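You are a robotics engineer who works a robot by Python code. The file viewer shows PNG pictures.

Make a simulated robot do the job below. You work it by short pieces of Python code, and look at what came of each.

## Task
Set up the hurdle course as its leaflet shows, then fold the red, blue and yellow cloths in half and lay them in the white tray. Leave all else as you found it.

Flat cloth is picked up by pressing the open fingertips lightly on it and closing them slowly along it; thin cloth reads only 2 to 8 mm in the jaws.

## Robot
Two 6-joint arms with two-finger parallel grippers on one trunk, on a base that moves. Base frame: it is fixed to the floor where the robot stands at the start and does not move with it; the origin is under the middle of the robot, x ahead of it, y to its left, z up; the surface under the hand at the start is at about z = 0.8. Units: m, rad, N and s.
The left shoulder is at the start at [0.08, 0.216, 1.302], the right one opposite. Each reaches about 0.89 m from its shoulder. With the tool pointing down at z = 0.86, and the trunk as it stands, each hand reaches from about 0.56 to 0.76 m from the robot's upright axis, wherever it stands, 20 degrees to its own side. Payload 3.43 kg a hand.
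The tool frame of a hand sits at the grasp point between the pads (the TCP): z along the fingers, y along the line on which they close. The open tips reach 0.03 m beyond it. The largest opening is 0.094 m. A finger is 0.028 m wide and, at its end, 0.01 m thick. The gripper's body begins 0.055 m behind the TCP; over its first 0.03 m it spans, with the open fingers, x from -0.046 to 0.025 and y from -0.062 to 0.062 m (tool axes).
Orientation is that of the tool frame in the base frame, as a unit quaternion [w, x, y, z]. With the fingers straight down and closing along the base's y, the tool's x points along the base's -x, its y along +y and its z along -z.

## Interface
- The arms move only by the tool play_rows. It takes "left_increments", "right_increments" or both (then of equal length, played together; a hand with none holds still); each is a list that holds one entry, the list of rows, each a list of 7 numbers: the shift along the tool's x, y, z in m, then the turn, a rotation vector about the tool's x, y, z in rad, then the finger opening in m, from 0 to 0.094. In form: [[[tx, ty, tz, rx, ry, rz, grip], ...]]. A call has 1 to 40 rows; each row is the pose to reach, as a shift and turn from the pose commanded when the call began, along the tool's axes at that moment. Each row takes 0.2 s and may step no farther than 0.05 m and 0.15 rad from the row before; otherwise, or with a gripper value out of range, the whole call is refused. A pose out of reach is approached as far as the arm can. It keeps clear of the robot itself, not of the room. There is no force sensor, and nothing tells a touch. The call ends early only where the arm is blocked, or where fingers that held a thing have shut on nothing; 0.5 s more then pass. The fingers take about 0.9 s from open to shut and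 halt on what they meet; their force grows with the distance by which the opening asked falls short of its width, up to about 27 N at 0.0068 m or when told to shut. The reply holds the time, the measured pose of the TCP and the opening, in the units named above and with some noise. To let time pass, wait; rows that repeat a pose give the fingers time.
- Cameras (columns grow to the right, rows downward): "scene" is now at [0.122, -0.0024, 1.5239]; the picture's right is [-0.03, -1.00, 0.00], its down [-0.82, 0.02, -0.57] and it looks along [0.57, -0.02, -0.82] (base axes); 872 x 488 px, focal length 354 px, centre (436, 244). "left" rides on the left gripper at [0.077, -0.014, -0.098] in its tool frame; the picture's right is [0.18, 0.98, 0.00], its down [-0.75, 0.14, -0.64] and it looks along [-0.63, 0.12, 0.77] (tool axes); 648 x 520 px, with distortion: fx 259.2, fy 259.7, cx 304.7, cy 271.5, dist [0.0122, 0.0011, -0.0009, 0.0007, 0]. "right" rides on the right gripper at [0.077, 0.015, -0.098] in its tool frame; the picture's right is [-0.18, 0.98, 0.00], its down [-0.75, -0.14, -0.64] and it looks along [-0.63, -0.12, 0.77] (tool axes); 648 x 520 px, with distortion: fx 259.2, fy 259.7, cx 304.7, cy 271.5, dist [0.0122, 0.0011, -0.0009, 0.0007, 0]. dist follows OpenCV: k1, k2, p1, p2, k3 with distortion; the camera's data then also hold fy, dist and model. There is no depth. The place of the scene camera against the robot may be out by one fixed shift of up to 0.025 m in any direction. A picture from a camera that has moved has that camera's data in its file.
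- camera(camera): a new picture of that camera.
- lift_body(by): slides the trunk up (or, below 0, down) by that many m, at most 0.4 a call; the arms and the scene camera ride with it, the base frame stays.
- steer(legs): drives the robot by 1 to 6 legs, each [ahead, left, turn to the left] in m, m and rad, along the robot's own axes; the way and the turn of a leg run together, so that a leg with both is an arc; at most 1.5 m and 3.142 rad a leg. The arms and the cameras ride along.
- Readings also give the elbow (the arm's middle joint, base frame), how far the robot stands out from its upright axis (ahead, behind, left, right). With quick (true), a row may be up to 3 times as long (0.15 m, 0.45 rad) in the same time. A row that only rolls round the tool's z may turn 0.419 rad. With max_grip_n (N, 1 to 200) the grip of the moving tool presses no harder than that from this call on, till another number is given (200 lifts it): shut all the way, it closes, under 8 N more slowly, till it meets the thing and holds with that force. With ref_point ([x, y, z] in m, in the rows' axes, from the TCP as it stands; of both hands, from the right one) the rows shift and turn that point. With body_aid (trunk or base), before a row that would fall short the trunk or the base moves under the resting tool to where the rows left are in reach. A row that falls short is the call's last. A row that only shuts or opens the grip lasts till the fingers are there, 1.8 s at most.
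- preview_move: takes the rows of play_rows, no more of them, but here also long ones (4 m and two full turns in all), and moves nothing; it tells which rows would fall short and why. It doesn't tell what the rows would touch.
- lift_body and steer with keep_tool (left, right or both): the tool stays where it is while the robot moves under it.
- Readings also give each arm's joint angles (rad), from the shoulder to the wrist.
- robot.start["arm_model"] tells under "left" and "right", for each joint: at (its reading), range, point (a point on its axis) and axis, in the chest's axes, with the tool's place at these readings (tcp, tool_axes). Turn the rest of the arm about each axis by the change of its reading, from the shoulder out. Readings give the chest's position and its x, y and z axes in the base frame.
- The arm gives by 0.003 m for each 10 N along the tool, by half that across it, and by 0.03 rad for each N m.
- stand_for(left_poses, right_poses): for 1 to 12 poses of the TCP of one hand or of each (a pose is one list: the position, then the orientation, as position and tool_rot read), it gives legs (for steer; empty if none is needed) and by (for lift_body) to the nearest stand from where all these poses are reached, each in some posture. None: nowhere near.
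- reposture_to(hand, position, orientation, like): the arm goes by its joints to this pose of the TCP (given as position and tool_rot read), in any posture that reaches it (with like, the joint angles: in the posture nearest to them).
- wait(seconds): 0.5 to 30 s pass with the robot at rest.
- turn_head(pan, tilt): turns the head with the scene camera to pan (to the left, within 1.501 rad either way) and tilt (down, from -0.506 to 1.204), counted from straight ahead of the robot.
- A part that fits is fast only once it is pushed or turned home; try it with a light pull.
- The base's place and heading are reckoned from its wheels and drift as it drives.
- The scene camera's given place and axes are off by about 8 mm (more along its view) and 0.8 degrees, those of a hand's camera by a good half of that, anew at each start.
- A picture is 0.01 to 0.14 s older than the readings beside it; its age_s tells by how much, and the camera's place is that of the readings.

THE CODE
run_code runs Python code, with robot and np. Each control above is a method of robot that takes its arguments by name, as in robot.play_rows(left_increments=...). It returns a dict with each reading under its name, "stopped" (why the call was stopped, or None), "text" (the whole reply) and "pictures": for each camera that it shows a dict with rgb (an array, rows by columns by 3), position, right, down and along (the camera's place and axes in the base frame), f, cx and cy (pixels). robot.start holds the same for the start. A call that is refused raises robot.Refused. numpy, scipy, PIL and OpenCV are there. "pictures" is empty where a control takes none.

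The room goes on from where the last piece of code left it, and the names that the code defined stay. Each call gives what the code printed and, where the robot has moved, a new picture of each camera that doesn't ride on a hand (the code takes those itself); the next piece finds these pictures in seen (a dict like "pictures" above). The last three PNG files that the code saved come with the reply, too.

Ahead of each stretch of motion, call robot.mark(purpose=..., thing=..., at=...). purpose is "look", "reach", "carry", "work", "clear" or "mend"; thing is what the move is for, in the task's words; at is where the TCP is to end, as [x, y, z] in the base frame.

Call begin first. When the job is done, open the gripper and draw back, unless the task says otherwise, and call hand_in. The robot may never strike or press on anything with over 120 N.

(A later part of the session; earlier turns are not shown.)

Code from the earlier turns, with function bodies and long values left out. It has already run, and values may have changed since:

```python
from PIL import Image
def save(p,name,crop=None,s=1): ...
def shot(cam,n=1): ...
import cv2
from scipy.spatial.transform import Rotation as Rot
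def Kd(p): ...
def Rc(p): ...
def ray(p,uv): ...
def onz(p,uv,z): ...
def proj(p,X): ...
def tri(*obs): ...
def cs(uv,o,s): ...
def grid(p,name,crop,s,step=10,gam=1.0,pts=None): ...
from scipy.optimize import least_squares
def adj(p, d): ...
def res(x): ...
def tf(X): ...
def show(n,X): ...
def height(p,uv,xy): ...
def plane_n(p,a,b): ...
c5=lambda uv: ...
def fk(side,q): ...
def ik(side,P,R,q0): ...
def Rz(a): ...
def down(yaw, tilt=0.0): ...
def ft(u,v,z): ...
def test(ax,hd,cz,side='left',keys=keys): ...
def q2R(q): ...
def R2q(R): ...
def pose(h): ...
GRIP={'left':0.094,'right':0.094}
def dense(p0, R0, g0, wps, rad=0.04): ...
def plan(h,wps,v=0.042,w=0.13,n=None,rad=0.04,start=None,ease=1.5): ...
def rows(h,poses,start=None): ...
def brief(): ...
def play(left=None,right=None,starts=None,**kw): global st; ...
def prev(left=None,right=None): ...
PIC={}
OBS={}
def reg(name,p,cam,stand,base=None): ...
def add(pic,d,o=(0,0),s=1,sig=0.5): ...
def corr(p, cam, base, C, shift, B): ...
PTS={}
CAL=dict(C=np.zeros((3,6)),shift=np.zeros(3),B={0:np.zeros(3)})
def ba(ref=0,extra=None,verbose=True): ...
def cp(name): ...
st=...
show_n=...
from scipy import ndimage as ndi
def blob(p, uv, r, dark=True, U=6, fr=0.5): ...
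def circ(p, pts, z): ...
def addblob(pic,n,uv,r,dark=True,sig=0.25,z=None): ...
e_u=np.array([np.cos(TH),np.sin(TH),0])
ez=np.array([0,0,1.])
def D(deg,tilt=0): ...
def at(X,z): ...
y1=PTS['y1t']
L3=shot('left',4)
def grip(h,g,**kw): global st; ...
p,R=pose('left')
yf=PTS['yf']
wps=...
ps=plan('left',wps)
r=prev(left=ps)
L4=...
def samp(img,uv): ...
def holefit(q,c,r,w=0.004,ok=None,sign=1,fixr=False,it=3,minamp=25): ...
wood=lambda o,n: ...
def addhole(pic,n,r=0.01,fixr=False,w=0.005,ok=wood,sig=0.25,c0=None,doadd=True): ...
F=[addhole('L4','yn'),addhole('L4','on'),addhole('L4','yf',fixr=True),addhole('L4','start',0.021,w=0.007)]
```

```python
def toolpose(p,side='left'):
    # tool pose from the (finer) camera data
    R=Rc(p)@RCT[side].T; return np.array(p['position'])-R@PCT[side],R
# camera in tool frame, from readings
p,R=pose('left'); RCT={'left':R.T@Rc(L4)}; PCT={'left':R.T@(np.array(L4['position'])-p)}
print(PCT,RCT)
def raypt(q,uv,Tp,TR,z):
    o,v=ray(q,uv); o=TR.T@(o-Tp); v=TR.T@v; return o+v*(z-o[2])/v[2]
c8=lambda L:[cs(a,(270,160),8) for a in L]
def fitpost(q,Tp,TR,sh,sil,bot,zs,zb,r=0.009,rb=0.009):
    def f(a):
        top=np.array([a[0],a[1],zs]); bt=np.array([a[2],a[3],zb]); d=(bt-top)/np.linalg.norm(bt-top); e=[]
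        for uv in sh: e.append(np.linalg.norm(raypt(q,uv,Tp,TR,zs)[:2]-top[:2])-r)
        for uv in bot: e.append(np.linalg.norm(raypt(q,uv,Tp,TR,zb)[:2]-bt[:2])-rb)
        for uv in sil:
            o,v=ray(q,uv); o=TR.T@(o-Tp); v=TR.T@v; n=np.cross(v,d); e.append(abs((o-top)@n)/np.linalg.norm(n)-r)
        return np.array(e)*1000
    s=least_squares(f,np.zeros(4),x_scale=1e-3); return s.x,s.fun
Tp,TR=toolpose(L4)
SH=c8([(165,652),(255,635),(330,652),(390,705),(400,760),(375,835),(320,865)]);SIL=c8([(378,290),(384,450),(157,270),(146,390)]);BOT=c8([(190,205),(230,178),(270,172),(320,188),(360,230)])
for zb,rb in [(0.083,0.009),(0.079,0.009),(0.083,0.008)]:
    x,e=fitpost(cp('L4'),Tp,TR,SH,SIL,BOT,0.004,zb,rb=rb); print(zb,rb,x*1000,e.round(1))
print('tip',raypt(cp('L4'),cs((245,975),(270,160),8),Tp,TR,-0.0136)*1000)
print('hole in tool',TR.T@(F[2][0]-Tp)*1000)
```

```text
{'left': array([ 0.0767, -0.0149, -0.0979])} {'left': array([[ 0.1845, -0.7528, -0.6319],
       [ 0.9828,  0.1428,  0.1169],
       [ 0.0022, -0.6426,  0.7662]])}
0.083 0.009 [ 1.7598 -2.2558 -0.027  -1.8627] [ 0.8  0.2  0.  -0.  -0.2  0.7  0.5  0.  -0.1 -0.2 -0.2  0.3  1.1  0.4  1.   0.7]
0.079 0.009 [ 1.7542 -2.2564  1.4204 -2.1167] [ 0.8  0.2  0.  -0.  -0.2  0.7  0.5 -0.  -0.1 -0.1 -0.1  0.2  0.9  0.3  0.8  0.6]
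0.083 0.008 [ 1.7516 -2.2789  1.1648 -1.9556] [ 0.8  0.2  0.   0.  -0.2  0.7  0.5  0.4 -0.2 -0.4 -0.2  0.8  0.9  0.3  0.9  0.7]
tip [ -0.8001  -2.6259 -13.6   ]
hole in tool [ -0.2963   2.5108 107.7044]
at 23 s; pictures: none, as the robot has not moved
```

```python
q=cp('L4')
x,e=fitpost(q,Tp,TR,SH,SIL,BOT,0.004,0.083,r=0.0096,rb=0.0088); print(x*1000,e.round(1))
UVtop=proj(q,Tp+TR@np.array([x[0],x[1],.004]))[0]; UVbot=proj(q,Tp+TR@np.array([x[2],x[3],.083]))[0]; UVtip=cs((245,975),(270,160),8)
T4=(Tp.copy(),TR.copy())
def extra(X,C):
    q=adj(L4,C[2]); r=[raypt(q,UVtop,*T4,0.004)[1]/2e-4,raypt(q,UVbot,*T4,0.083)[1]/3e-4,raypt(q,UVtip,*T4,-0.0136)[1]/2e-4]
    for a,b in [('yn','yf'),('on','of'),('pn','pf'),('yn','on'),('on','pn'),('yf','of'),('of','pf'),('b1a','b1b'),('b2a','b2b'),('b3a','b3b')]:
        r.append((np.linalg.norm(X(a)-X(b))-0.1)/2e-4)
    for a,b in [('yn','of'),('on','yf'),('on','pf'),('of','pn')]: r.append((np.linalg.norm(X(a)-X(b))-0.1*2**.5)/2e-4)
    return r
# after the grip the rack post is gone; scene observations count less than the hand camera's
for n in OBS: OBS[n]=[(c,uv,max(s,0.5) if c[0]=='S' else s) for c,uv,s in OBS[n]]
ba(ref=2,extra=extra)
for n in show_n+['red']: show(n,PTS[n])
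q=cp('L4')
x,e=fitpost(q,Tp,TR,SH,SIL,BOT,0.004,0.083,r=0.0096,rb=0.0088); print(x*1000,e.round(1))
print('tip',raypt(q,UVtip,Tp,TR,-0.0136)*1000)
F=[addhole('L4',n,doadd=False,fixr=(n=='yf')) for n in('yn','on','yf')]
print('hole in tool',TR.T@(F[2][0]-Tp)*1000, TR)
```

```text
[ 1.3139 -2.7872  0.1608 -1.7583] [ 0.2 -0.1 -0.   0.1 -0.2  0.3 -0.1  0.2 -0.  -0.2 -0.2  0.3  0.4  0.   0.4  0. ]
S0 rms 0.23 []
R0 rms 0.13 []
L0 rms 0.27 []
S1 rms 0.41 [('yc', [-1.5, 0.5]), ('bc', [-2.0, -1.1])]
S2 rms 0.18 []
L1 rms 0.26 []
L2 rms 0.11 []
L3 rms 0.15 []
L4 rms 0.06 []
[[ 0.006  -0.005   0.0141 -0.001   0.0007 -0.0146]
 [-0.0007  0.0022  0.0016  0.0011  0.0034  0.0142]
 [ 0.002   0.0029 -0.0081 -0.003   0.0024 -0.    ]] [-0.0037  0.0044 -0.0229] {2: array([0., 0., 0.]), 0: array([ 0.0057, -0.0054, -0.0058]), 1: array([ 0.001 , -0.0063, -0.0084])}
yn [ 0.6846 -0.081   0.8336]  table frame [ 0.6524 -0.2229  0.8336]
yf [ 0.7823 -0.0593  0.8335]  table frame [ 0.7524 -0.2222  0.8335]
on [ 0.7062 -0.1786  0.8336]  table frame [ 0.653  -0.3229  0.8336]
of [ 0.8039 -0.157   0.8336]  table frame [ 0.753  -0.3222  0.8336]
pn [ 0.7278 -0.2763  0.8336]  table frame [ 0.6537 -0.4229  0.8336]
pf [ 0.8255 -0.2547  0.8336]  table frame [ 0.7536 -0.4222  0.8336]
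start [0.7249 0.0149 0.8336]  table frame [ 0.7119 -0.1375  0.8336]
goal [ 0.8045 -0.3469  0.8336]  table frame [ 0.7138 -0.508   0.8336]
o1t [0.7109 0.4105 0.9308]  table frame [0.7812 0.2521 0.9308]
p1t [0.7224 0.3625 0.9599]  table frame [0.7824 0.2028 0.9599]
y1t [0.7331 0.3135 0.9008]  table frame [0.7825 0.1526 0.9008]
o2t [0.744  0.2646 0.9308]  table frame [0.7829 0.1026 0.9308]
p2t [0.756  0.2161 0.9599]  table frame [0.7845 0.0527 0.9599]
y2t [0.7665 0.1672 0.9008]  table frame [0.7846 0.0026 0.9008]
b1a [0.6584 0.3712 0.8117]  table frame [0.7216 0.2248 0.8117]
b2a [0.6212 0.2598 0.8118]  table frame [0.6619 0.1237 0.8118]
b2b [0.6498 0.1641 0.8117]  table frame [0.6698 0.0241 0.8117]
b3a [0.699  0.2065 0.8117]  table frame [0.7267 0.0552 0.8117]
b3b [0.7267 0.1104 0.8117]  table frame [ 0.7337 -0.0445  0.8117]
green [0.8468 0.0934 0.8489]  table frame [ 0.8476 -0.0864  0.8489]
red [0.6209 0.4229 0.8489]  table frame [0.6959 0.2831 0.8489]
[-0.0236  0.0193  0.0392  0.2237] [ 0.6  0.1  0.   0.  -0.2  0.5  0.3  0.2 -0.1 -0.2 -0.2  0.4  0.6  0.2  0.6  0.4]
tip [ -3.1638   0.007  -13.6   ]
L4 yn shift(u,v) mm [-0.01 -0.06] dia 20.37 inliers 89
L4 on shift(u,v) mm [-0.04 -0.07] dia 20.3 inliers 82
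L4 yf shift(u,v) mm [0.09 0.2 ] dia 20.0 inliers 57
hole in tool [  0.5749   4.3834 105.1525] [[-0.2082  0.9781  0.0006]
 [ 0.9781  0.2082 -0.0056]
 [-0.0056 -0.0006 -1.    ]]
at 23 s; pictures: none, as the robot has not moved
```

```python
yf=PTS['yf']
play(left=plan('left',[(at(yf,yf[2]+0.083+0.005),D(-90),None)],v=0.012,ease=1))
L5=shot('left',6); reg('L5',L5,'left',2); Tp,TR=toolpose(L5); q=cp('L5')
F=[addhole('L5',n,fixr=(n=='yf')) for n in('yn','on','yf')]+[addhole('L5','start',0.021)]
print('hole in tool',TR.T@(PTS['yf']-Tp)*1000, TR[:,2])
A=np.linspace(0,2*np.pi,40,endpoint=False); E=np.c_[np.cos(A),np.sin(A),0*A]
grid(L5,'a.png',(270,160,340,300),8,10,0.7,proj(q,np.vstack([PTS['yf']+0.01*E])))
```

```text
left 3 rows; err mm [ 0.6 -0.2  0.6] rot [ 0.004 -0.001  0.007] w 0.0189 stopped None cz 1.4499
L5 yn shift(u,v) mm [ 0.05 -0.27] dia 20.4 inliers 90
L5 on shift(u,v) mm [ 0.08 -0.29] dia 20.27 inliers 84
L5 yf shift(u,v) mm [-0.08 -0.03] dia 20.0 inliers 39
L5 start shift(u,v) mm [-0.03 -0.2 ] dia 42.13 inliers 56
hole in tool [ 0.1565 -0.959  88.55  ] [ 0.0037  0.0027 -1.    ]
at 24 s; pictures: scene, a.png
```

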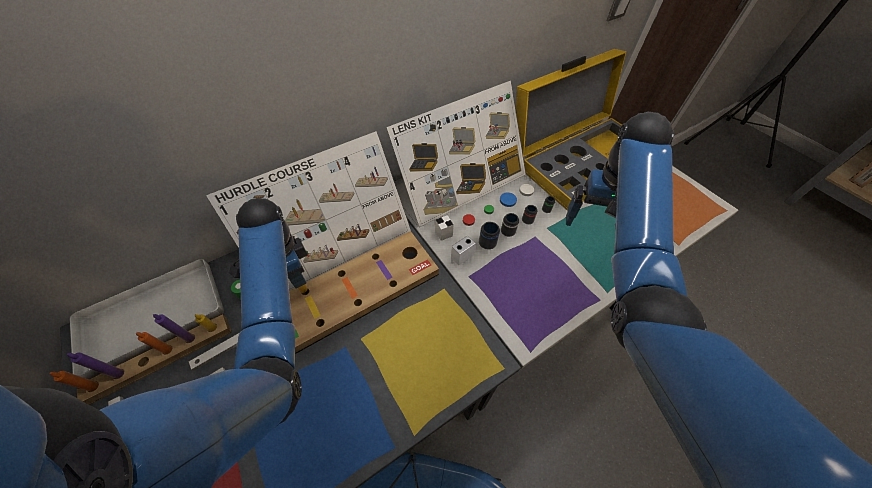

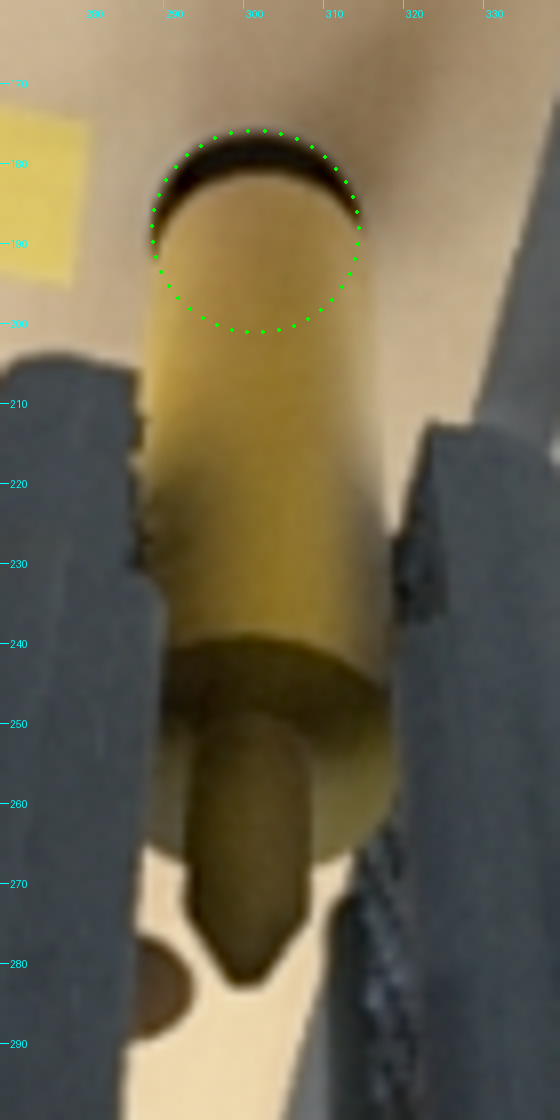

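```python
def fine(h='left'):
    # finer pose, from the hand camera's data
    return toolpose(robot.camera(camera=h)['pictures'][h],h)
p,R=pose('left')
tgt=p+R@np.array([0.0001,-0.0011,0])
ps=[(tgt-ez*d,R,0.0) for d in (0.002,0.006,0.012)]
play(left=ps)
L6=shot('left',3)
ok=abs(pose('left')[0][2]-ps[-1][0][2])<0.0013
im1=grid(L6,None,(270,160,340,300),6,10,0.7)
if ok:
    p2,_=pose('left')
    play(left=plan('left',[(at(p2,0.8835),None,None)],v=0.012,ease=1))
L7=shot('left',3); im2=grid(L7,None,(270,160,340,300),6,10,0.7)
def side(ims,name):
    W=sum(i.width for i in ims); H=max(i.height for i in ims); o=Image.new('RGB',(W,H)); x=0
    for i in ims: o.paste(i,(x,0)); x+=i.width
    o.save(name)
side([im1,im2],'a.png')
```

```text
left 3 rows; err mm [-0.3  0.4  1. ] rot [0. 0. 0.] w 0.0189 stopped None cz 1.4499
left 4 rows; err mm [ 0.7 -1.   1.6] rot [-0.003 -0.007 -0.   ] w 0.0188 stopped None cz 1.45
at 26 s; pictures: scene, a.png
```

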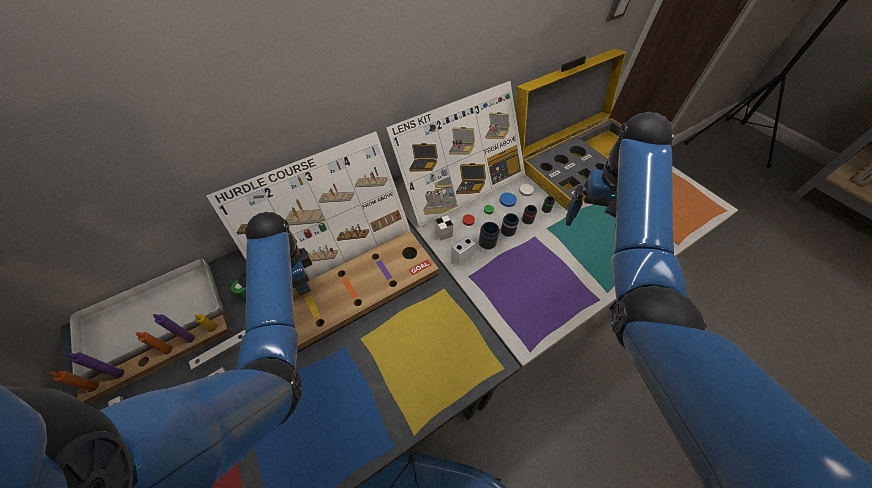

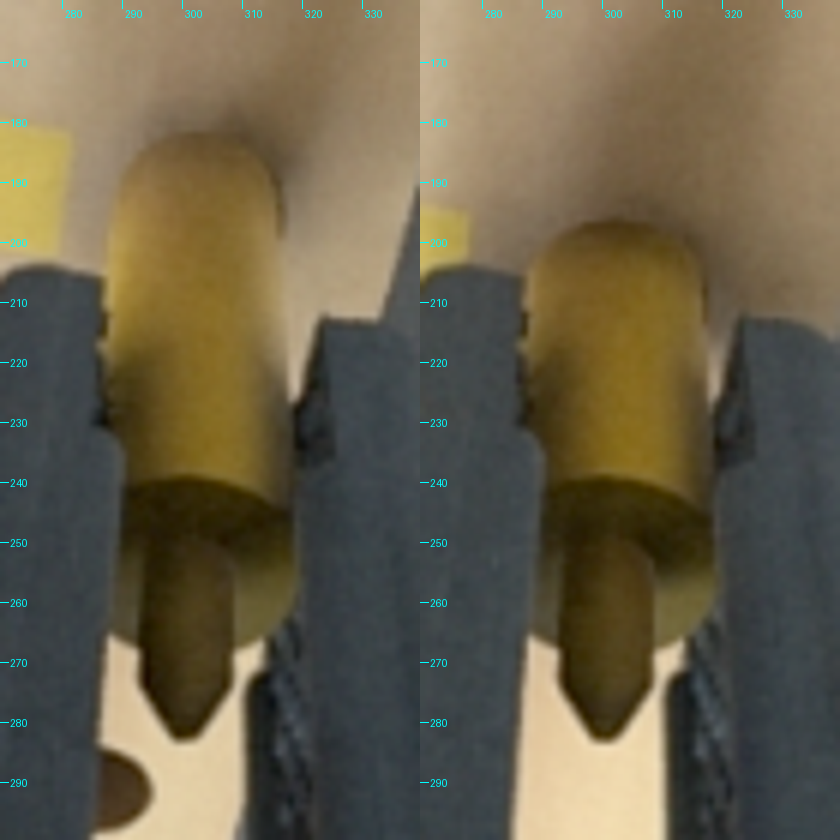

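```python
p,R=pose('left'); print(p)
robot.mark(purpose="work",thing="yellow post",at=(p-ez*0.002).tolist())
play(left=[(p-ez*0.002,R,0.0)]); print(pose('left')[0])
L8=shot('left',4); reg('L8',L8,'left',2)
F=[addhole('L8',n,doadd=False) for n in('yn','on')]+[addhole('L8','start',0.021,doadd=False)]
side([im2,grid(L8,None,(270,160,340,300),6,10,0.7)],'a.png')
```

```text
[ 0.7822 -0.0602  0.8851]
left 1 rows; err mm [0.  0.  1.9] rot [0.001 0.002 0.   ] w 0.0188 stopped None cz 1.4499
[ 0.7822 -0.0602  0.885 ]
L8 yn shift(u,v) mm [-0.03 -0.18] dia 20.43 inliers 90
L8 on shift(u,v) mm [-0.03 -0.06] dia 20.22 inliers 40
L8 start shift(u,v) mm [-0.1  -0.14] dia 42.17 inliers 50
at 27 s; pictures: scene, a.png
```

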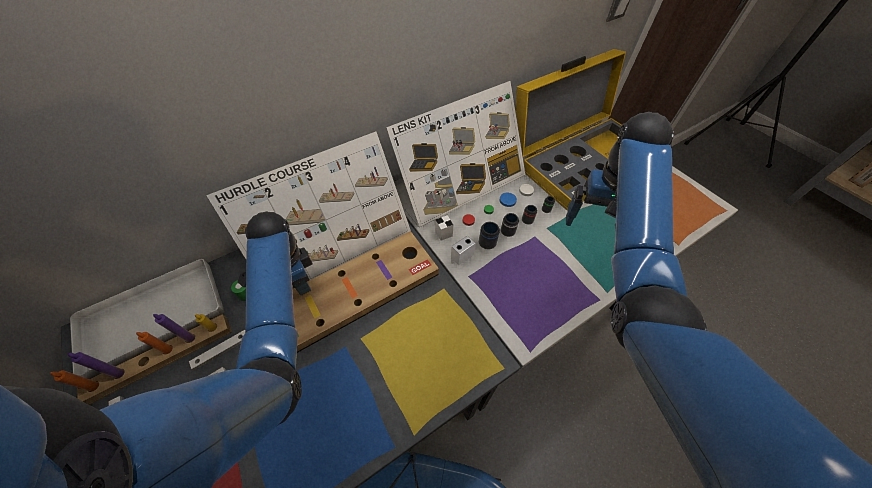

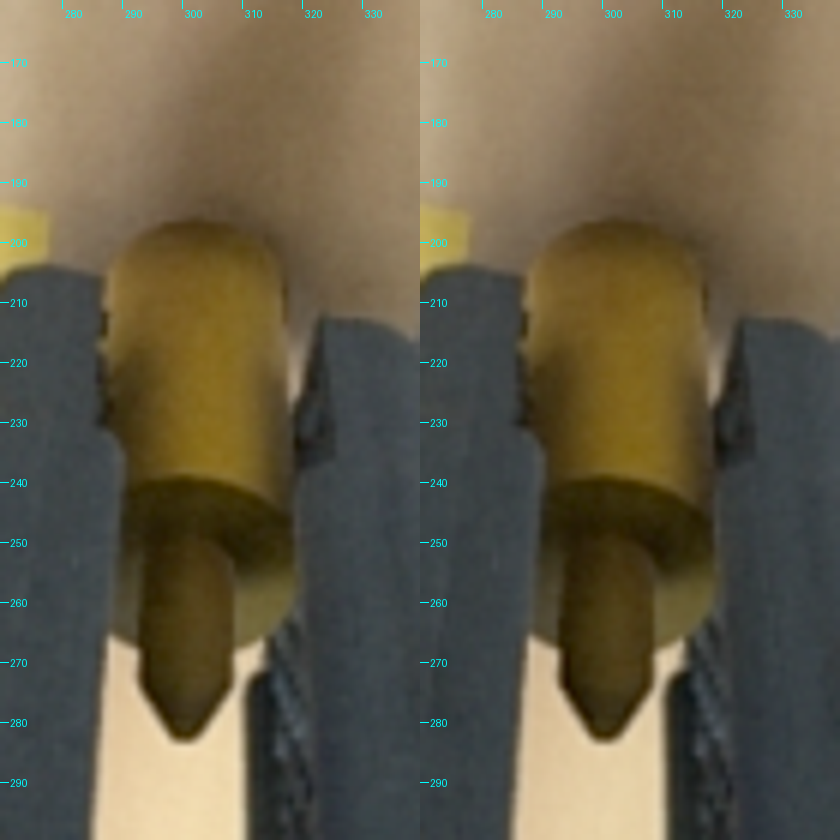

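```python
def release(h,g,up=0.0):
    global st
    p,R=pose(h); t=R.T@(ez*up)
    st=robot.play_rows(**{h+'_increments':[[[*map(float,t),0,0,0,g]]*(1 if up==0 else 1)]}); GRIP[h]=g
    print('release',st[h+'_width'],st['stopped'],'moved mm',((pose(h)[0]-p)*1000).round(1))
p,R=pose('left')
robot.mark(purpose="clear",thing="yellow post",at=at(p,.96).tolist())
release('left',0.044)
p,R=pose('left'); y2=PTS['y2t']
robot.mark(purpose="reach",thing="second yellow post",at=at(y2,.885).tolist())
ps=plan('left',[(at(p,.968),None,None,0.02),(at(y2,.968),D(-90),None,0.02),(at(y2,.945),None,None)])
play(left=ps)
L9=shot('left',5); reg('L9',L9,'left',2)
grid(L9,'a.png',(150,0,500,330),3.5,20,0.8,proj(cp('L9'),[PTS[n] for n in show_n]))
```

```text
release 0.0438 None moved mm [-1.3  0.6 -4.3]
left 10 rows; err mm [ 1.   0.3 -1. ] rot [-0.001 -0.002 -0.003] w 0.0438 stopped None cz 1.4499
at 30 s; pictures: scene, a.png
```

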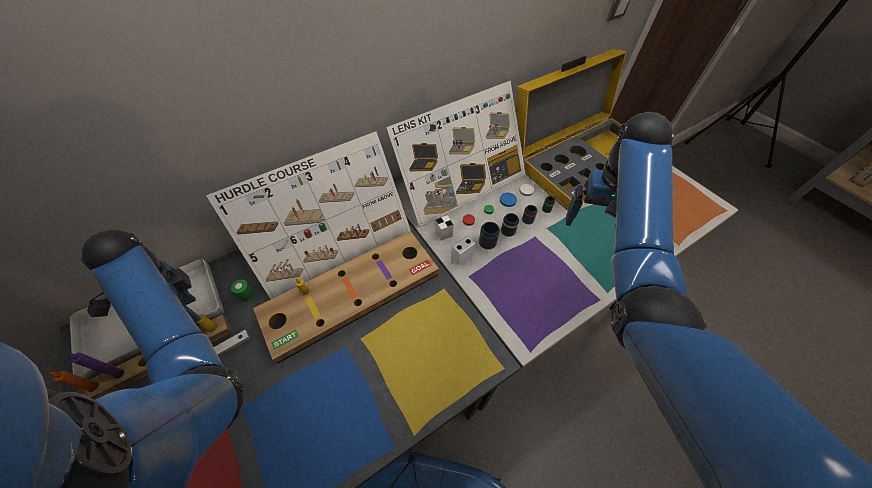

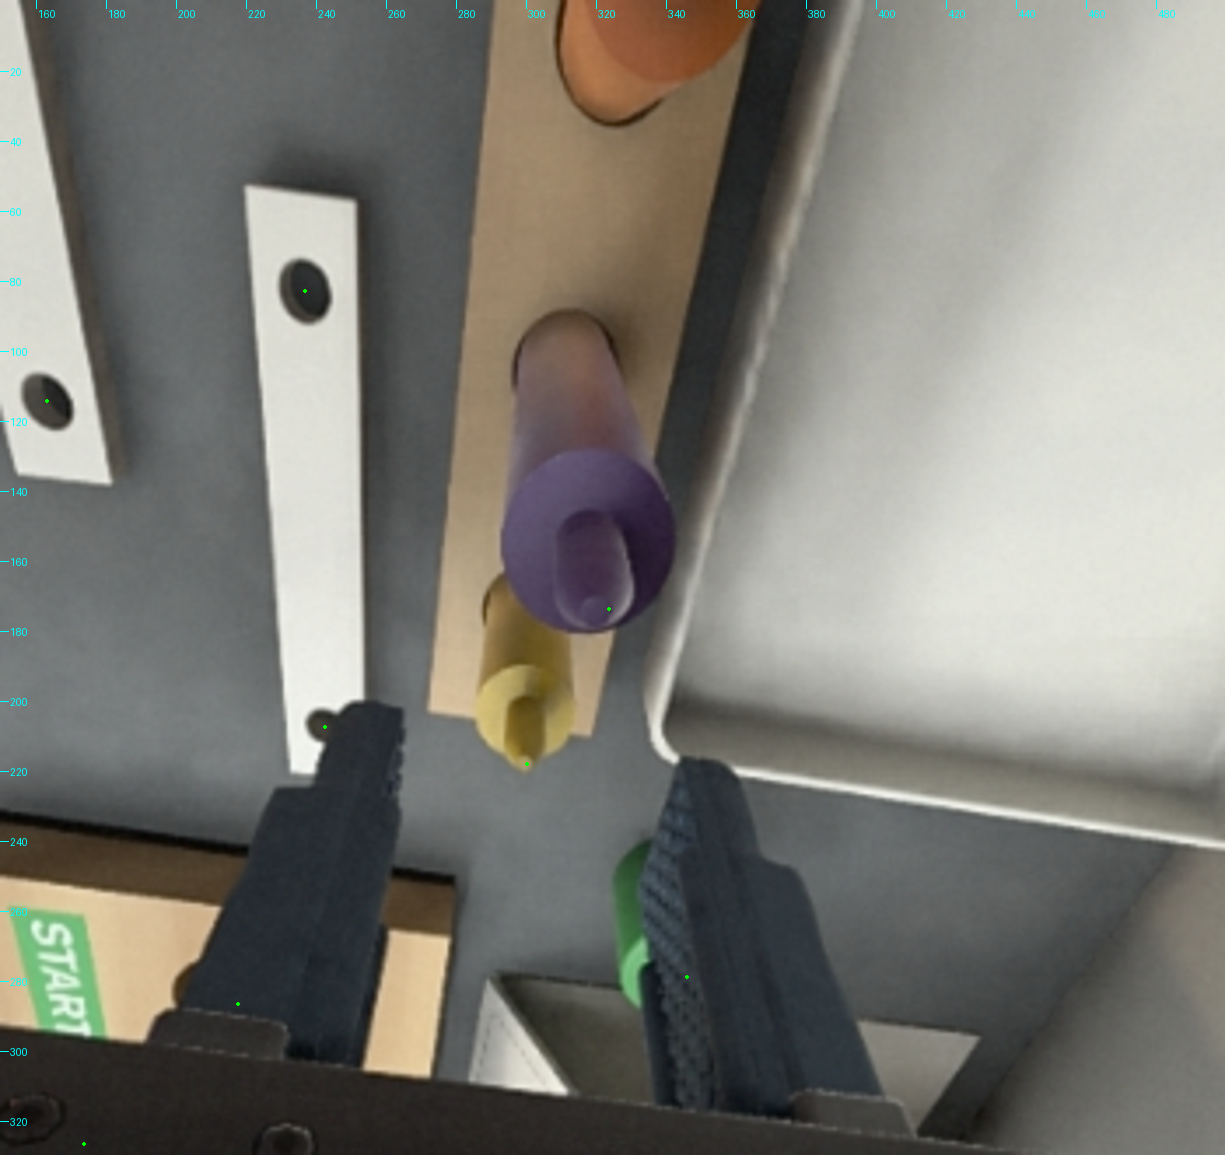

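```python
add('L9',dict(y2t=(525,762),p2t=(595,611)),(150,0),3.5,0.4)
white=lambda o,n:o.min()>130
for n in('b3a','b2b'): addhole('L9',n,0.0055,w=0.003,ok=white)
ba(ref=2,extra=extra,verbose=False); print(CAL['C'][2])
for n in ['y2t','p2t','yn','yf']: show(n,PTS[n])
def pick_post(X,z,name):
    robot.mark(purpose="reach",thing=name,at=at(X,z).tolist())
    play(left=plan('left',[(at(X,z),D(-90),None)],v=0.03))
    grip('left',0.0)
    return pose('left')[0][2]
zg=pick_post(PTS['y2t'],.883,"second yellow post")
p,R=pose('left'); h=PTS['yn']
robot.mark(purpose="carry",thing="second yellow post",at=at(h,zg+.002).tolist())
wps=[(at(p,.95),None,None,0.02),(at(h,.95),D(-90),None,0.02),(at(h,zg+0.040),None,None)]
ps=plan('left',wps); r=prev(left=ps)
def hover_view(name,hole,others):
    L=shot('left',6); reg(name,L,'left',2); Tp,TR=toolpose(L); q=cp(name)
    for n in others: addhole(name,n,0.021 if n in('start','goal') else 0.0101)
    f=addhole(name,hole,0.0101,fixr=True,w=0.003,doadd=False)
    print('hole in tool: map',(TR.T@(PTS[hole]-Tp)*1000).round(2),'seen',None if f is None else (TR.T@(f[0]-Tp)*1000).round(2),'tool z',TR[:,2])
    return L,Tp,TR,q
if 'fall short' not in r['text'] and st['left_width']>0.012:
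    play(left=ps)
    L,Tp,TR,q=hover_view('L10','yn',['start','of'])
    side([grid(L5,None,(270,160,340,300),8,10,0.7),grid(L,None,(270,160,340,300),8,10,0.7,proj(q,PTS['yn']+0.01*E))],'a.png'); save(L,'b.png')
```

```text
L9 b3a shift(u,v) mm [-0.17 -0.18] dia 10.99 inliers 90
L9 b2b shift(u,v) mm [-0.02 -0.2 ] dia 11.01 inliers 90
[ 0.0021  0.0026 -0.0077 -0.0034  0.002   0.0005]
y2t [0.7661 0.1673 0.9002]  table frame [0.7842 0.0028 0.9002]
p2t [0.7549 0.2156 0.9598]  table frame [0.7833 0.0524 0.9598]
yn [ 0.6847 -0.0812  0.833 ]  table frame [ 0.6524 -0.2231  0.833 ]
yf [ 0.7823 -0.0594  0.833 ]  table frame [ 0.7524 -0.2223  0.833 ]
left 4 rows; err mm [ 0.6  0.1 -0.5] rot [-0.003 -0.    -0.003] w 0.0438 stopped None cz 1.4499
grip left 0.0188 None moved mm [-0.7  0.1  0.4]
every row is in reach
left 10 rows; err mm [ 1.1 -0.7 -0.7] rot [ 0.004 -0.001  0.004] w 0.0188 stopped None cz 1.4499
L10 start shift(u,v) mm [0.19 0.47] dia 42.14 inliers 90
L10 of shift(u,v) mm [0.2  0.22] dia 20.25 inliers 76
L10 yn shift(u,v) mm [0.12 0.49] dia 20.2 inliers 52
hole in tool: map [ 0.6  -1.19 89.3 ] seen [ 1.09 -1.07 89.3 ] tool z [ 0.003   0.0028 -1.    ]
at 35 s; pictures: scene, a.png, b.png
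```

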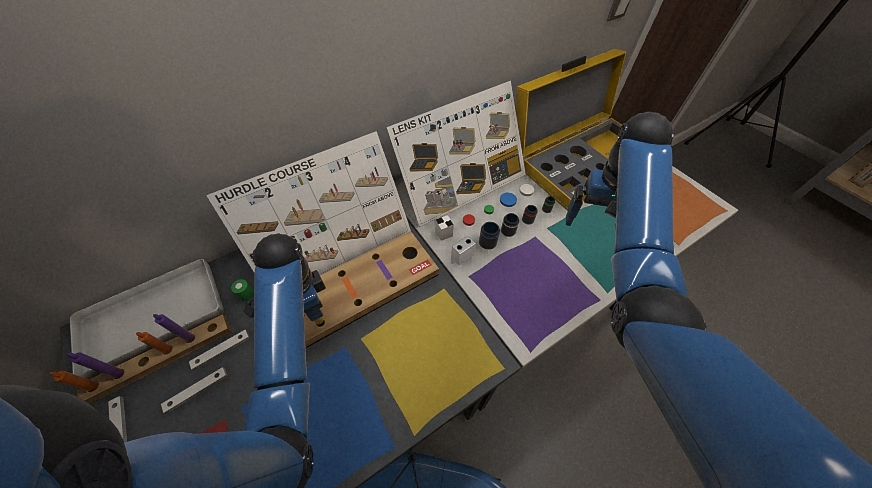

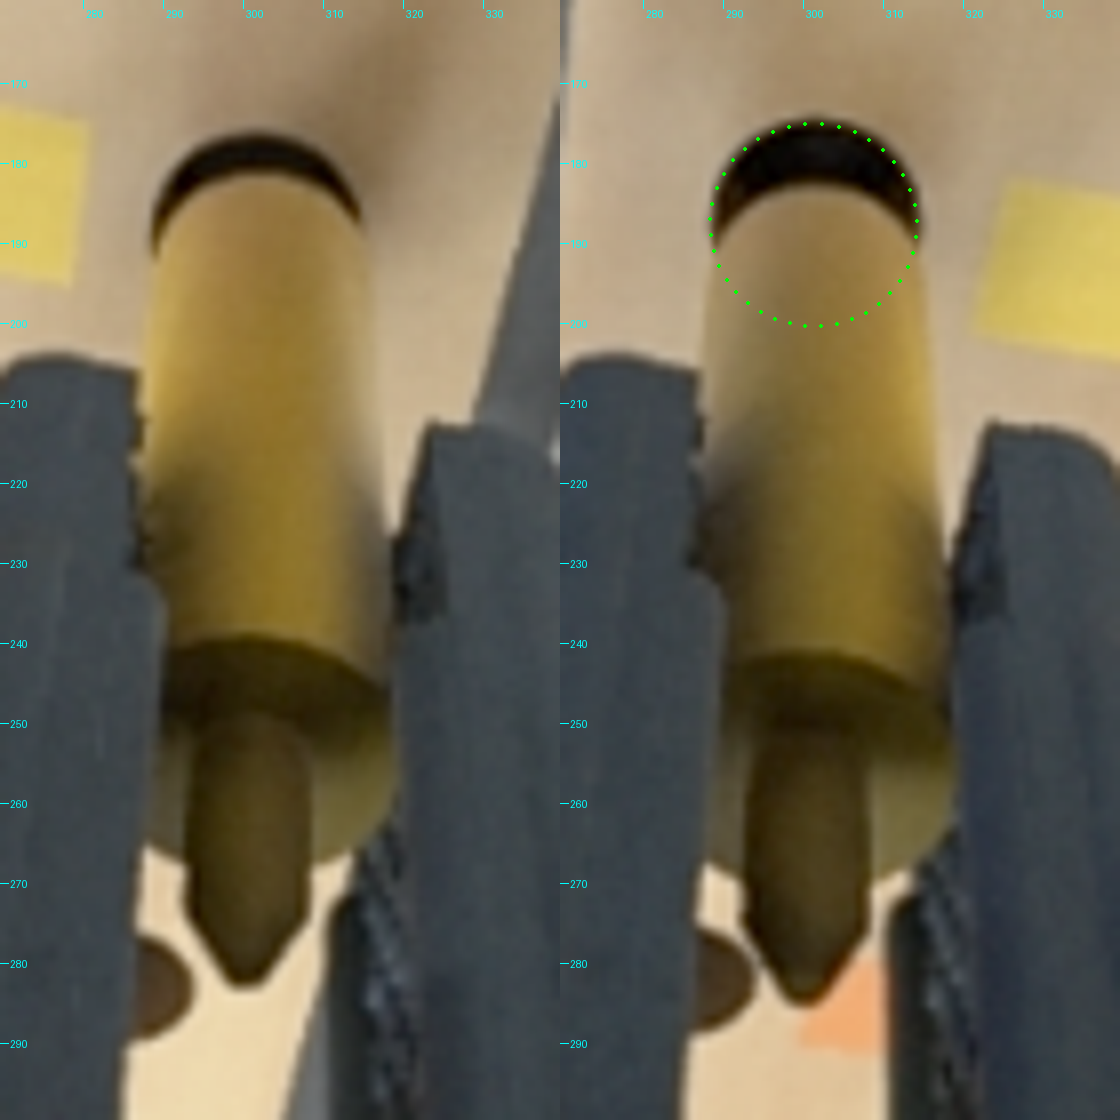

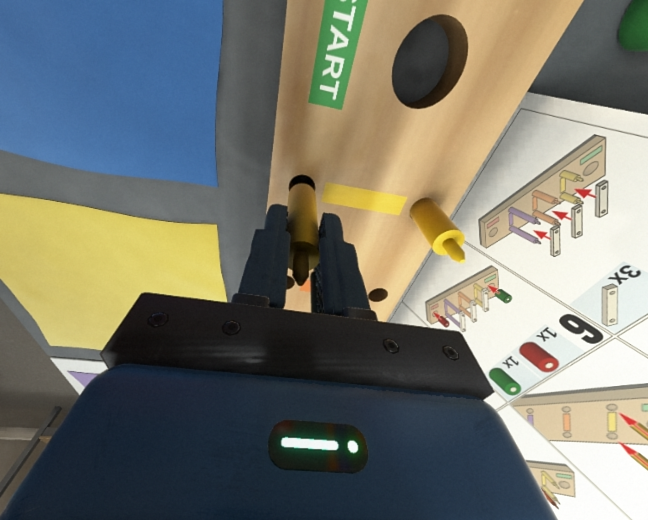

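```python
def insert(dx,dy,zend,press=0.0015):
    p,R=pose('left'); t=p+R@np.array([dx,dy,0]); H=p[2]-(zend-press)
    ds=[0.0015,0.005,0.011,0.021,H-0.006,H]
    R2=Rot.from_rotvec(np.cross(R[:,2],-ez)*0.0).as_matrix()@R
    play(left=[(t-ez*d,R2,0.0) for d in ds]); print('z',pose('left')[0])
insert(0.0015,-0.0011,zg+0.002)
Lx=shot('left',3); side([grid(L,None,(270,160,340,300),6,10,0.7),grid(Lx,None,(270,160,340,300),6,10,0.7)],'a.png')
```

```text
left 6 rows; err mm [ 0.3 -0.1  1.1] rot [-0.001 -0.002 -0.   ] w 0.0188 stopped None cz 1.4499
z [ 0.6847 -0.0808  0.8845]
at 36 s; pictures: scene, a.png
```

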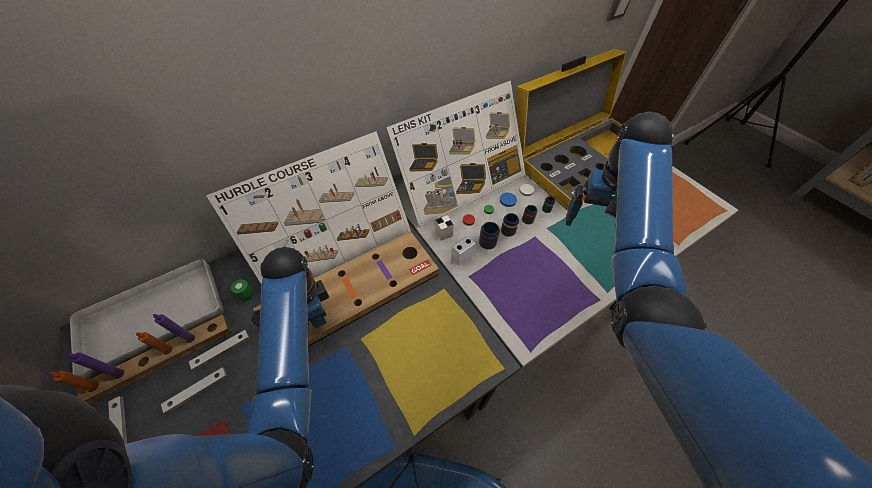

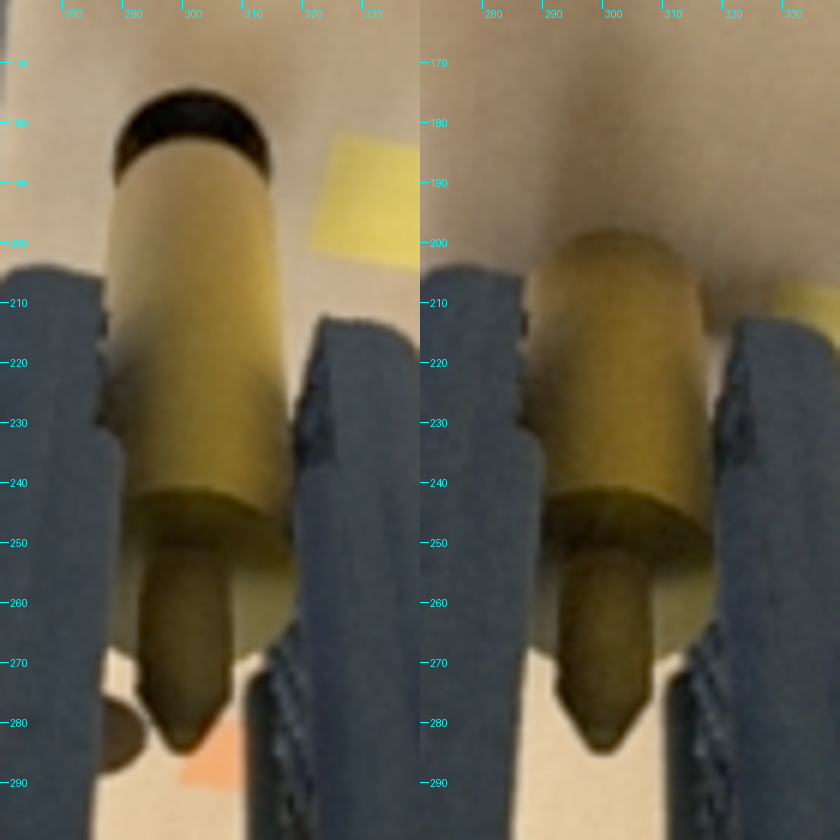

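```python
p,R=pose('left')
robot.mark(purpose="clear",thing="second yellow post",at=at(p,.96).tolist())
release('left',0.044)
p,R=pose('left'); X=PTS['o2t']
robot.mark(purpose="reach",thing="orange post",at=at(X,.915).tolist())
ps=plan('left',[(at(p,.962),None,None,0.02),(ft(.73,.0,1.005),D(-90),None,0.06),(at(X,1.005),None,None,0.02),(at(X,.972),None,None)])
r=prev(left=ps)
if 'fall short' not in r['text']:
    play(left=ps)
    L=shot('left',5); reg('L11',L,'left',2)
    grid(L,'a.png',(150,0,500,330),3.5,20,0.8,proj(cp('L11'),[PTS[n] for n in show_n]))
```

```text
release 0.0438 None moved mm [-0.9  0.2 -0.9]
every row is in reach
left 13 rows; err mm [ 1.2 -0.2 -0.1] rot [-0.002  0.007  0.004] w 0.0438 stopped None cz 1.4499
at 40 s; pictures: scene, a.png
```

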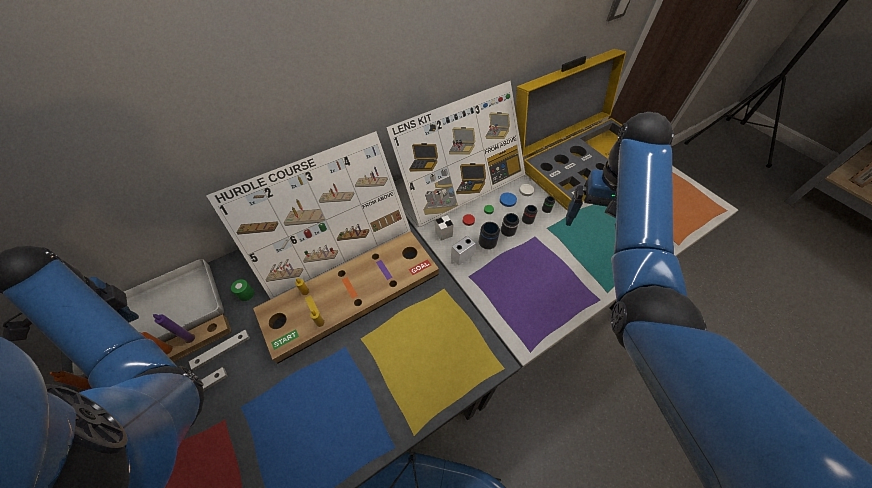

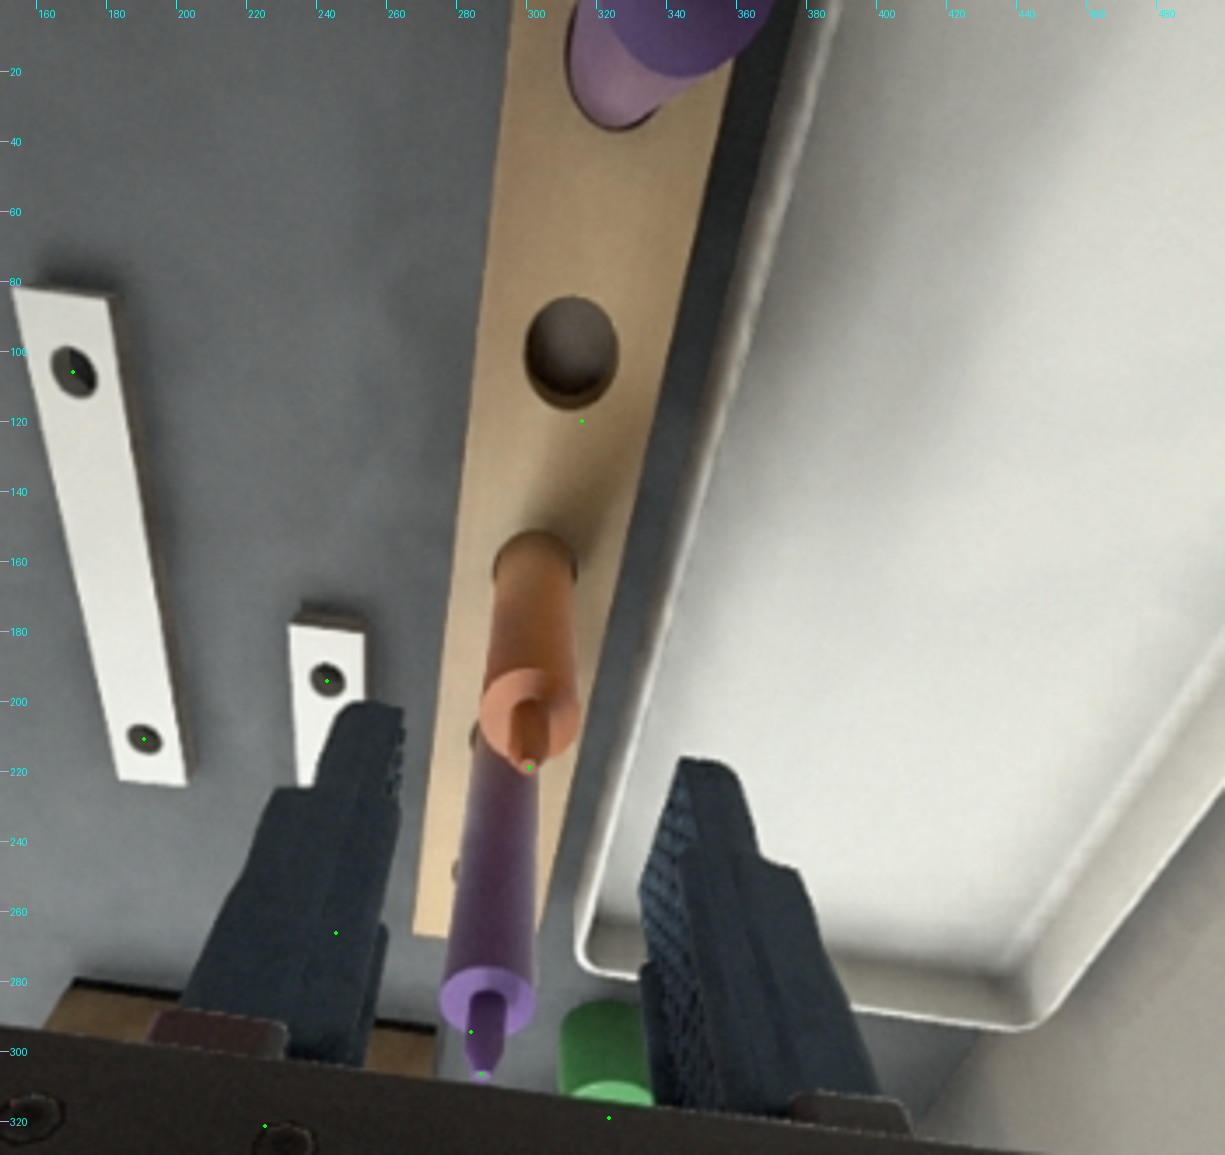

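```python
add('L11',dict(o2t=(528,767),p2t=(482,1075)),(150,0),3.5,0.4)
zg=pick_post(PTS['o2t'],.915,"orange post")
p,R=pose('left'); h=PTS['of']
robot.mark(purpose="carry",thing="orange post",at=at(h,zg+.002).tolist())
zc=zg+0.06
wps=[(at(p,zc),None,None,0.02),(ft(.705,.07,zc),D(-90),None,0.05),(ft(.702,-.28,zc),None,None,0.04),(at(h,zc),None,None,0.015),(at(h,zg+0.040),None,None)]
ps=plan('left',wps); r=prev(left=ps)
if 'fall short' not in r['text'] and st['left_width']>0.012:
    play(left=ps)
    L,Tp,TR,q=hover_view('L12','of',['on','pn'])
    grid(L,'a.png',(270,140,340,300),8,10,0.7,proj(q,PTS['of']+0.01*E)); save(L,'b.png')
```

```text
left 4 rows; err mm [ 0.8  0.2 -0.4] rot [ 0.002 -0.001 -0.006] w 0.0438 stopped None cz 1.4499
grip left 0.0189 None moved mm [-0.6  0.2 -0.6]
every row is in reach
left 15 rows; err mm [-0.  -0.6  0.9] rot [-0.003 -0.003  0.004] w 0.0189 stopped None cz 1.4499
L12 on shift(u,v) mm [-0.32  0.34] dia 20.45 inliers 90
L12 pn shift(u,v) mm [-0.39  0.32] dia 20.27 inliers 83
L12 of shift(u,v) mm [-0.24  0.45] dia 20.2 inliers 50
hole in tool: map [  0.76  -0.51 121.8 ] seen [  1.21  -0.75 121.8 ] tool z [ 0.0063 -0.0031 -1.    ]
at 46 s; pictures: scene, a.png, b.png
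```

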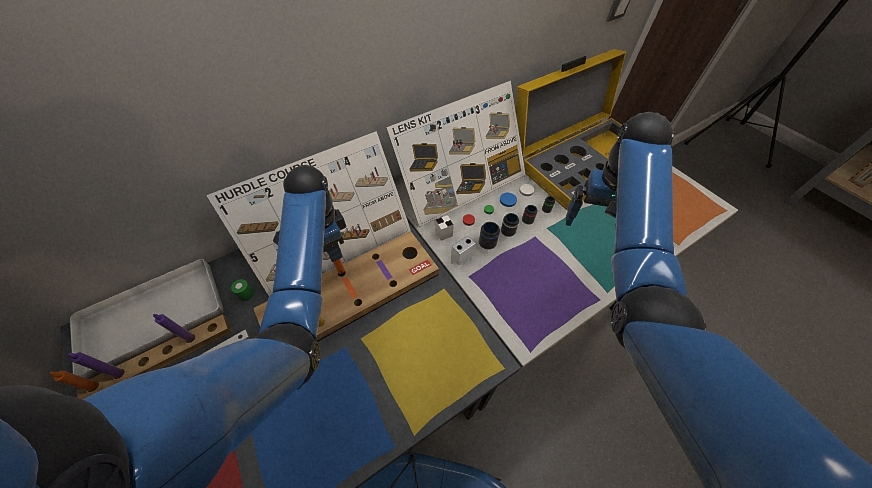

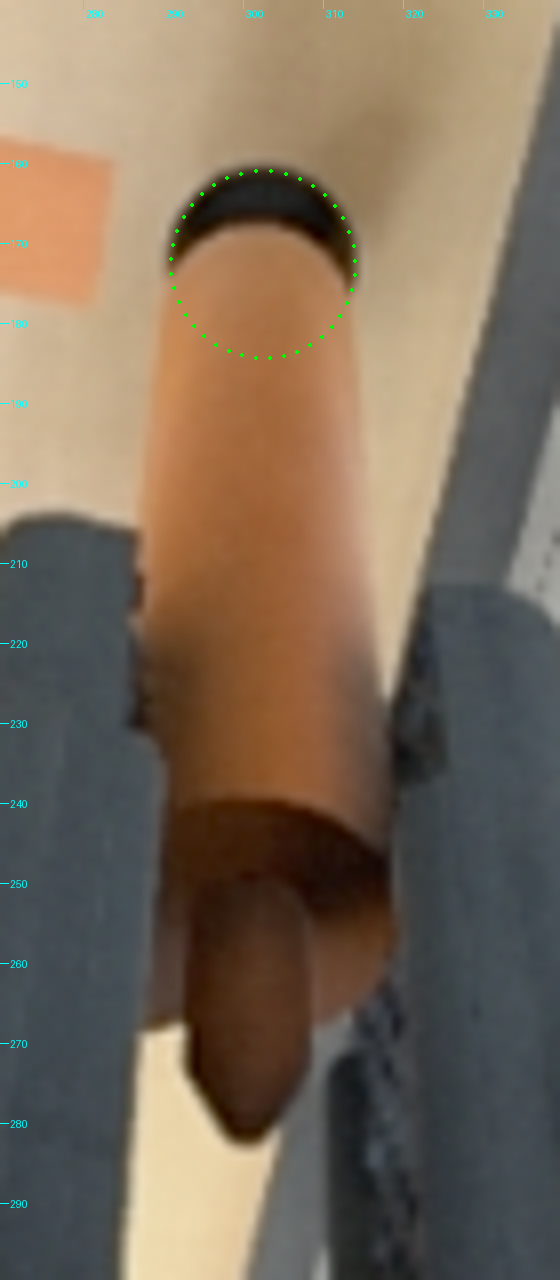

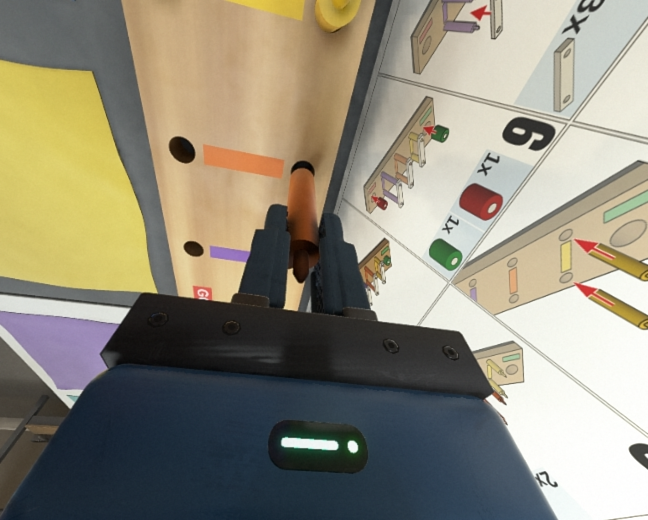

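```python
def foot(L,name,zg,rb=0.0086):
    # the arc where the post's foot covers the dark hole -> centre of the foot in the tool frame
    q=cp(name); Tp,TR=toolpose(L); zb=zg-0.800
    c=proj(q,Tp+TR@np.array([rb,0,zb]))[0]; g=L['rgb'].astype(float).mean(2); P=[]
    for x in range(int(c[0])-7,int(c[0])+9):
        y0=int(c[1])-7; col=g[y0:y0+17,x]; j0=int(np.argmin(col[:12]))
        if col[j0]>60: continue
        hi=col[min(16,j0+4):].max(); th=(col[j0]+min(hi,170))/2
        for j in range(j0,16):
            if col[j]<th<=col[j+1]: P.append((x,y0+j+(th-col[j])/(col[j+1]-col[j]))); break
    X=np.array([raypt(q,uv,Tp,TR,zb)[:2] for uv in P])
    s=least_squares(lambda a:np.linalg.norm(X-a,axis=1)-rb,[0,0],loss='soft_l1',f_scale=2e-4,x_scale=1e-3)
    print(name,'foot',(s.x*1000).round(2),'n',len(P),'rms',np.sqrt((s.fun**2).mean()).round(5)); return s.x
foot(L5,'L5',.883); foot(PIC['L10']['p'],'L10',.8829); ft12=foot(L,'L12',zg)
def corr_for(L,name,hole,zg):
    q=cp(name); Tp,TR=toolpose(L); f=addhole(name,hole,0.0101,fixr=True,w=0.003,doadd=False); fo=foot(L,name,zg)
    B=Tp+TR@np.array([fo[0],fo[1],zg-.8]); d=f[0]-B; d[2]=0; d=TR.T@d; print('correction mm',(d*1000).round(2)); return d
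corr_for(L5,'L5','yf',.883); corr_for(PIC['L10']['p'],'L10','yn',.8829); d=corr_for(L,'L12','of',zg)
if np.linalg.norm(d)<0.004:
    insert(d[0],d[1],zg+0.0015)
    Lx=shot('left',3); side([grid(L,None,(270,140,340,300),6,10,0.7),grid(Lx,None,(270,140,340,300),6,10,0.7)],'a.png')
```

```text
L5 foot [0.1  0.15] n 16 rms 0.00014
L10 foot [-1.07 -0.05] n 16 rms 0.00014
L12 foot [-0.62 -0.41] n 16 rms 0.00018
L5 yf shift(u,v) mm [ 0.01 -0.11] dia 20.2 inliers 40
L5 foot [0.1  0.15] n 16 rms 0.00014
correction mm [-0.16 -1.04 -0.  ]
L10 yn shift(u,v) mm [0.12 0.49] dia 20.2 inliers 52
L10 foot [-1.07 -0.05] n 16 rms 0.00014
correction mm [ 2.17 -0.99  0.  ]
L12 of shift(u,v) mm [-0.24  0.45] dia 20.2 inliers 50
L12 foot [-0.62 -0.41] n 16 rms 0.00018
correction mm [ 1.8  -0.29 -0.01]
left 6 rows; err mm [ 0.4 -0.1  2. ] rot [-0.003 -0.003  0.   ] w 0.0189 stopped None cz 1.45
z [ 0.8036 -0.1561  0.916 ]
at 47 s; pictures: scene, a.png
```

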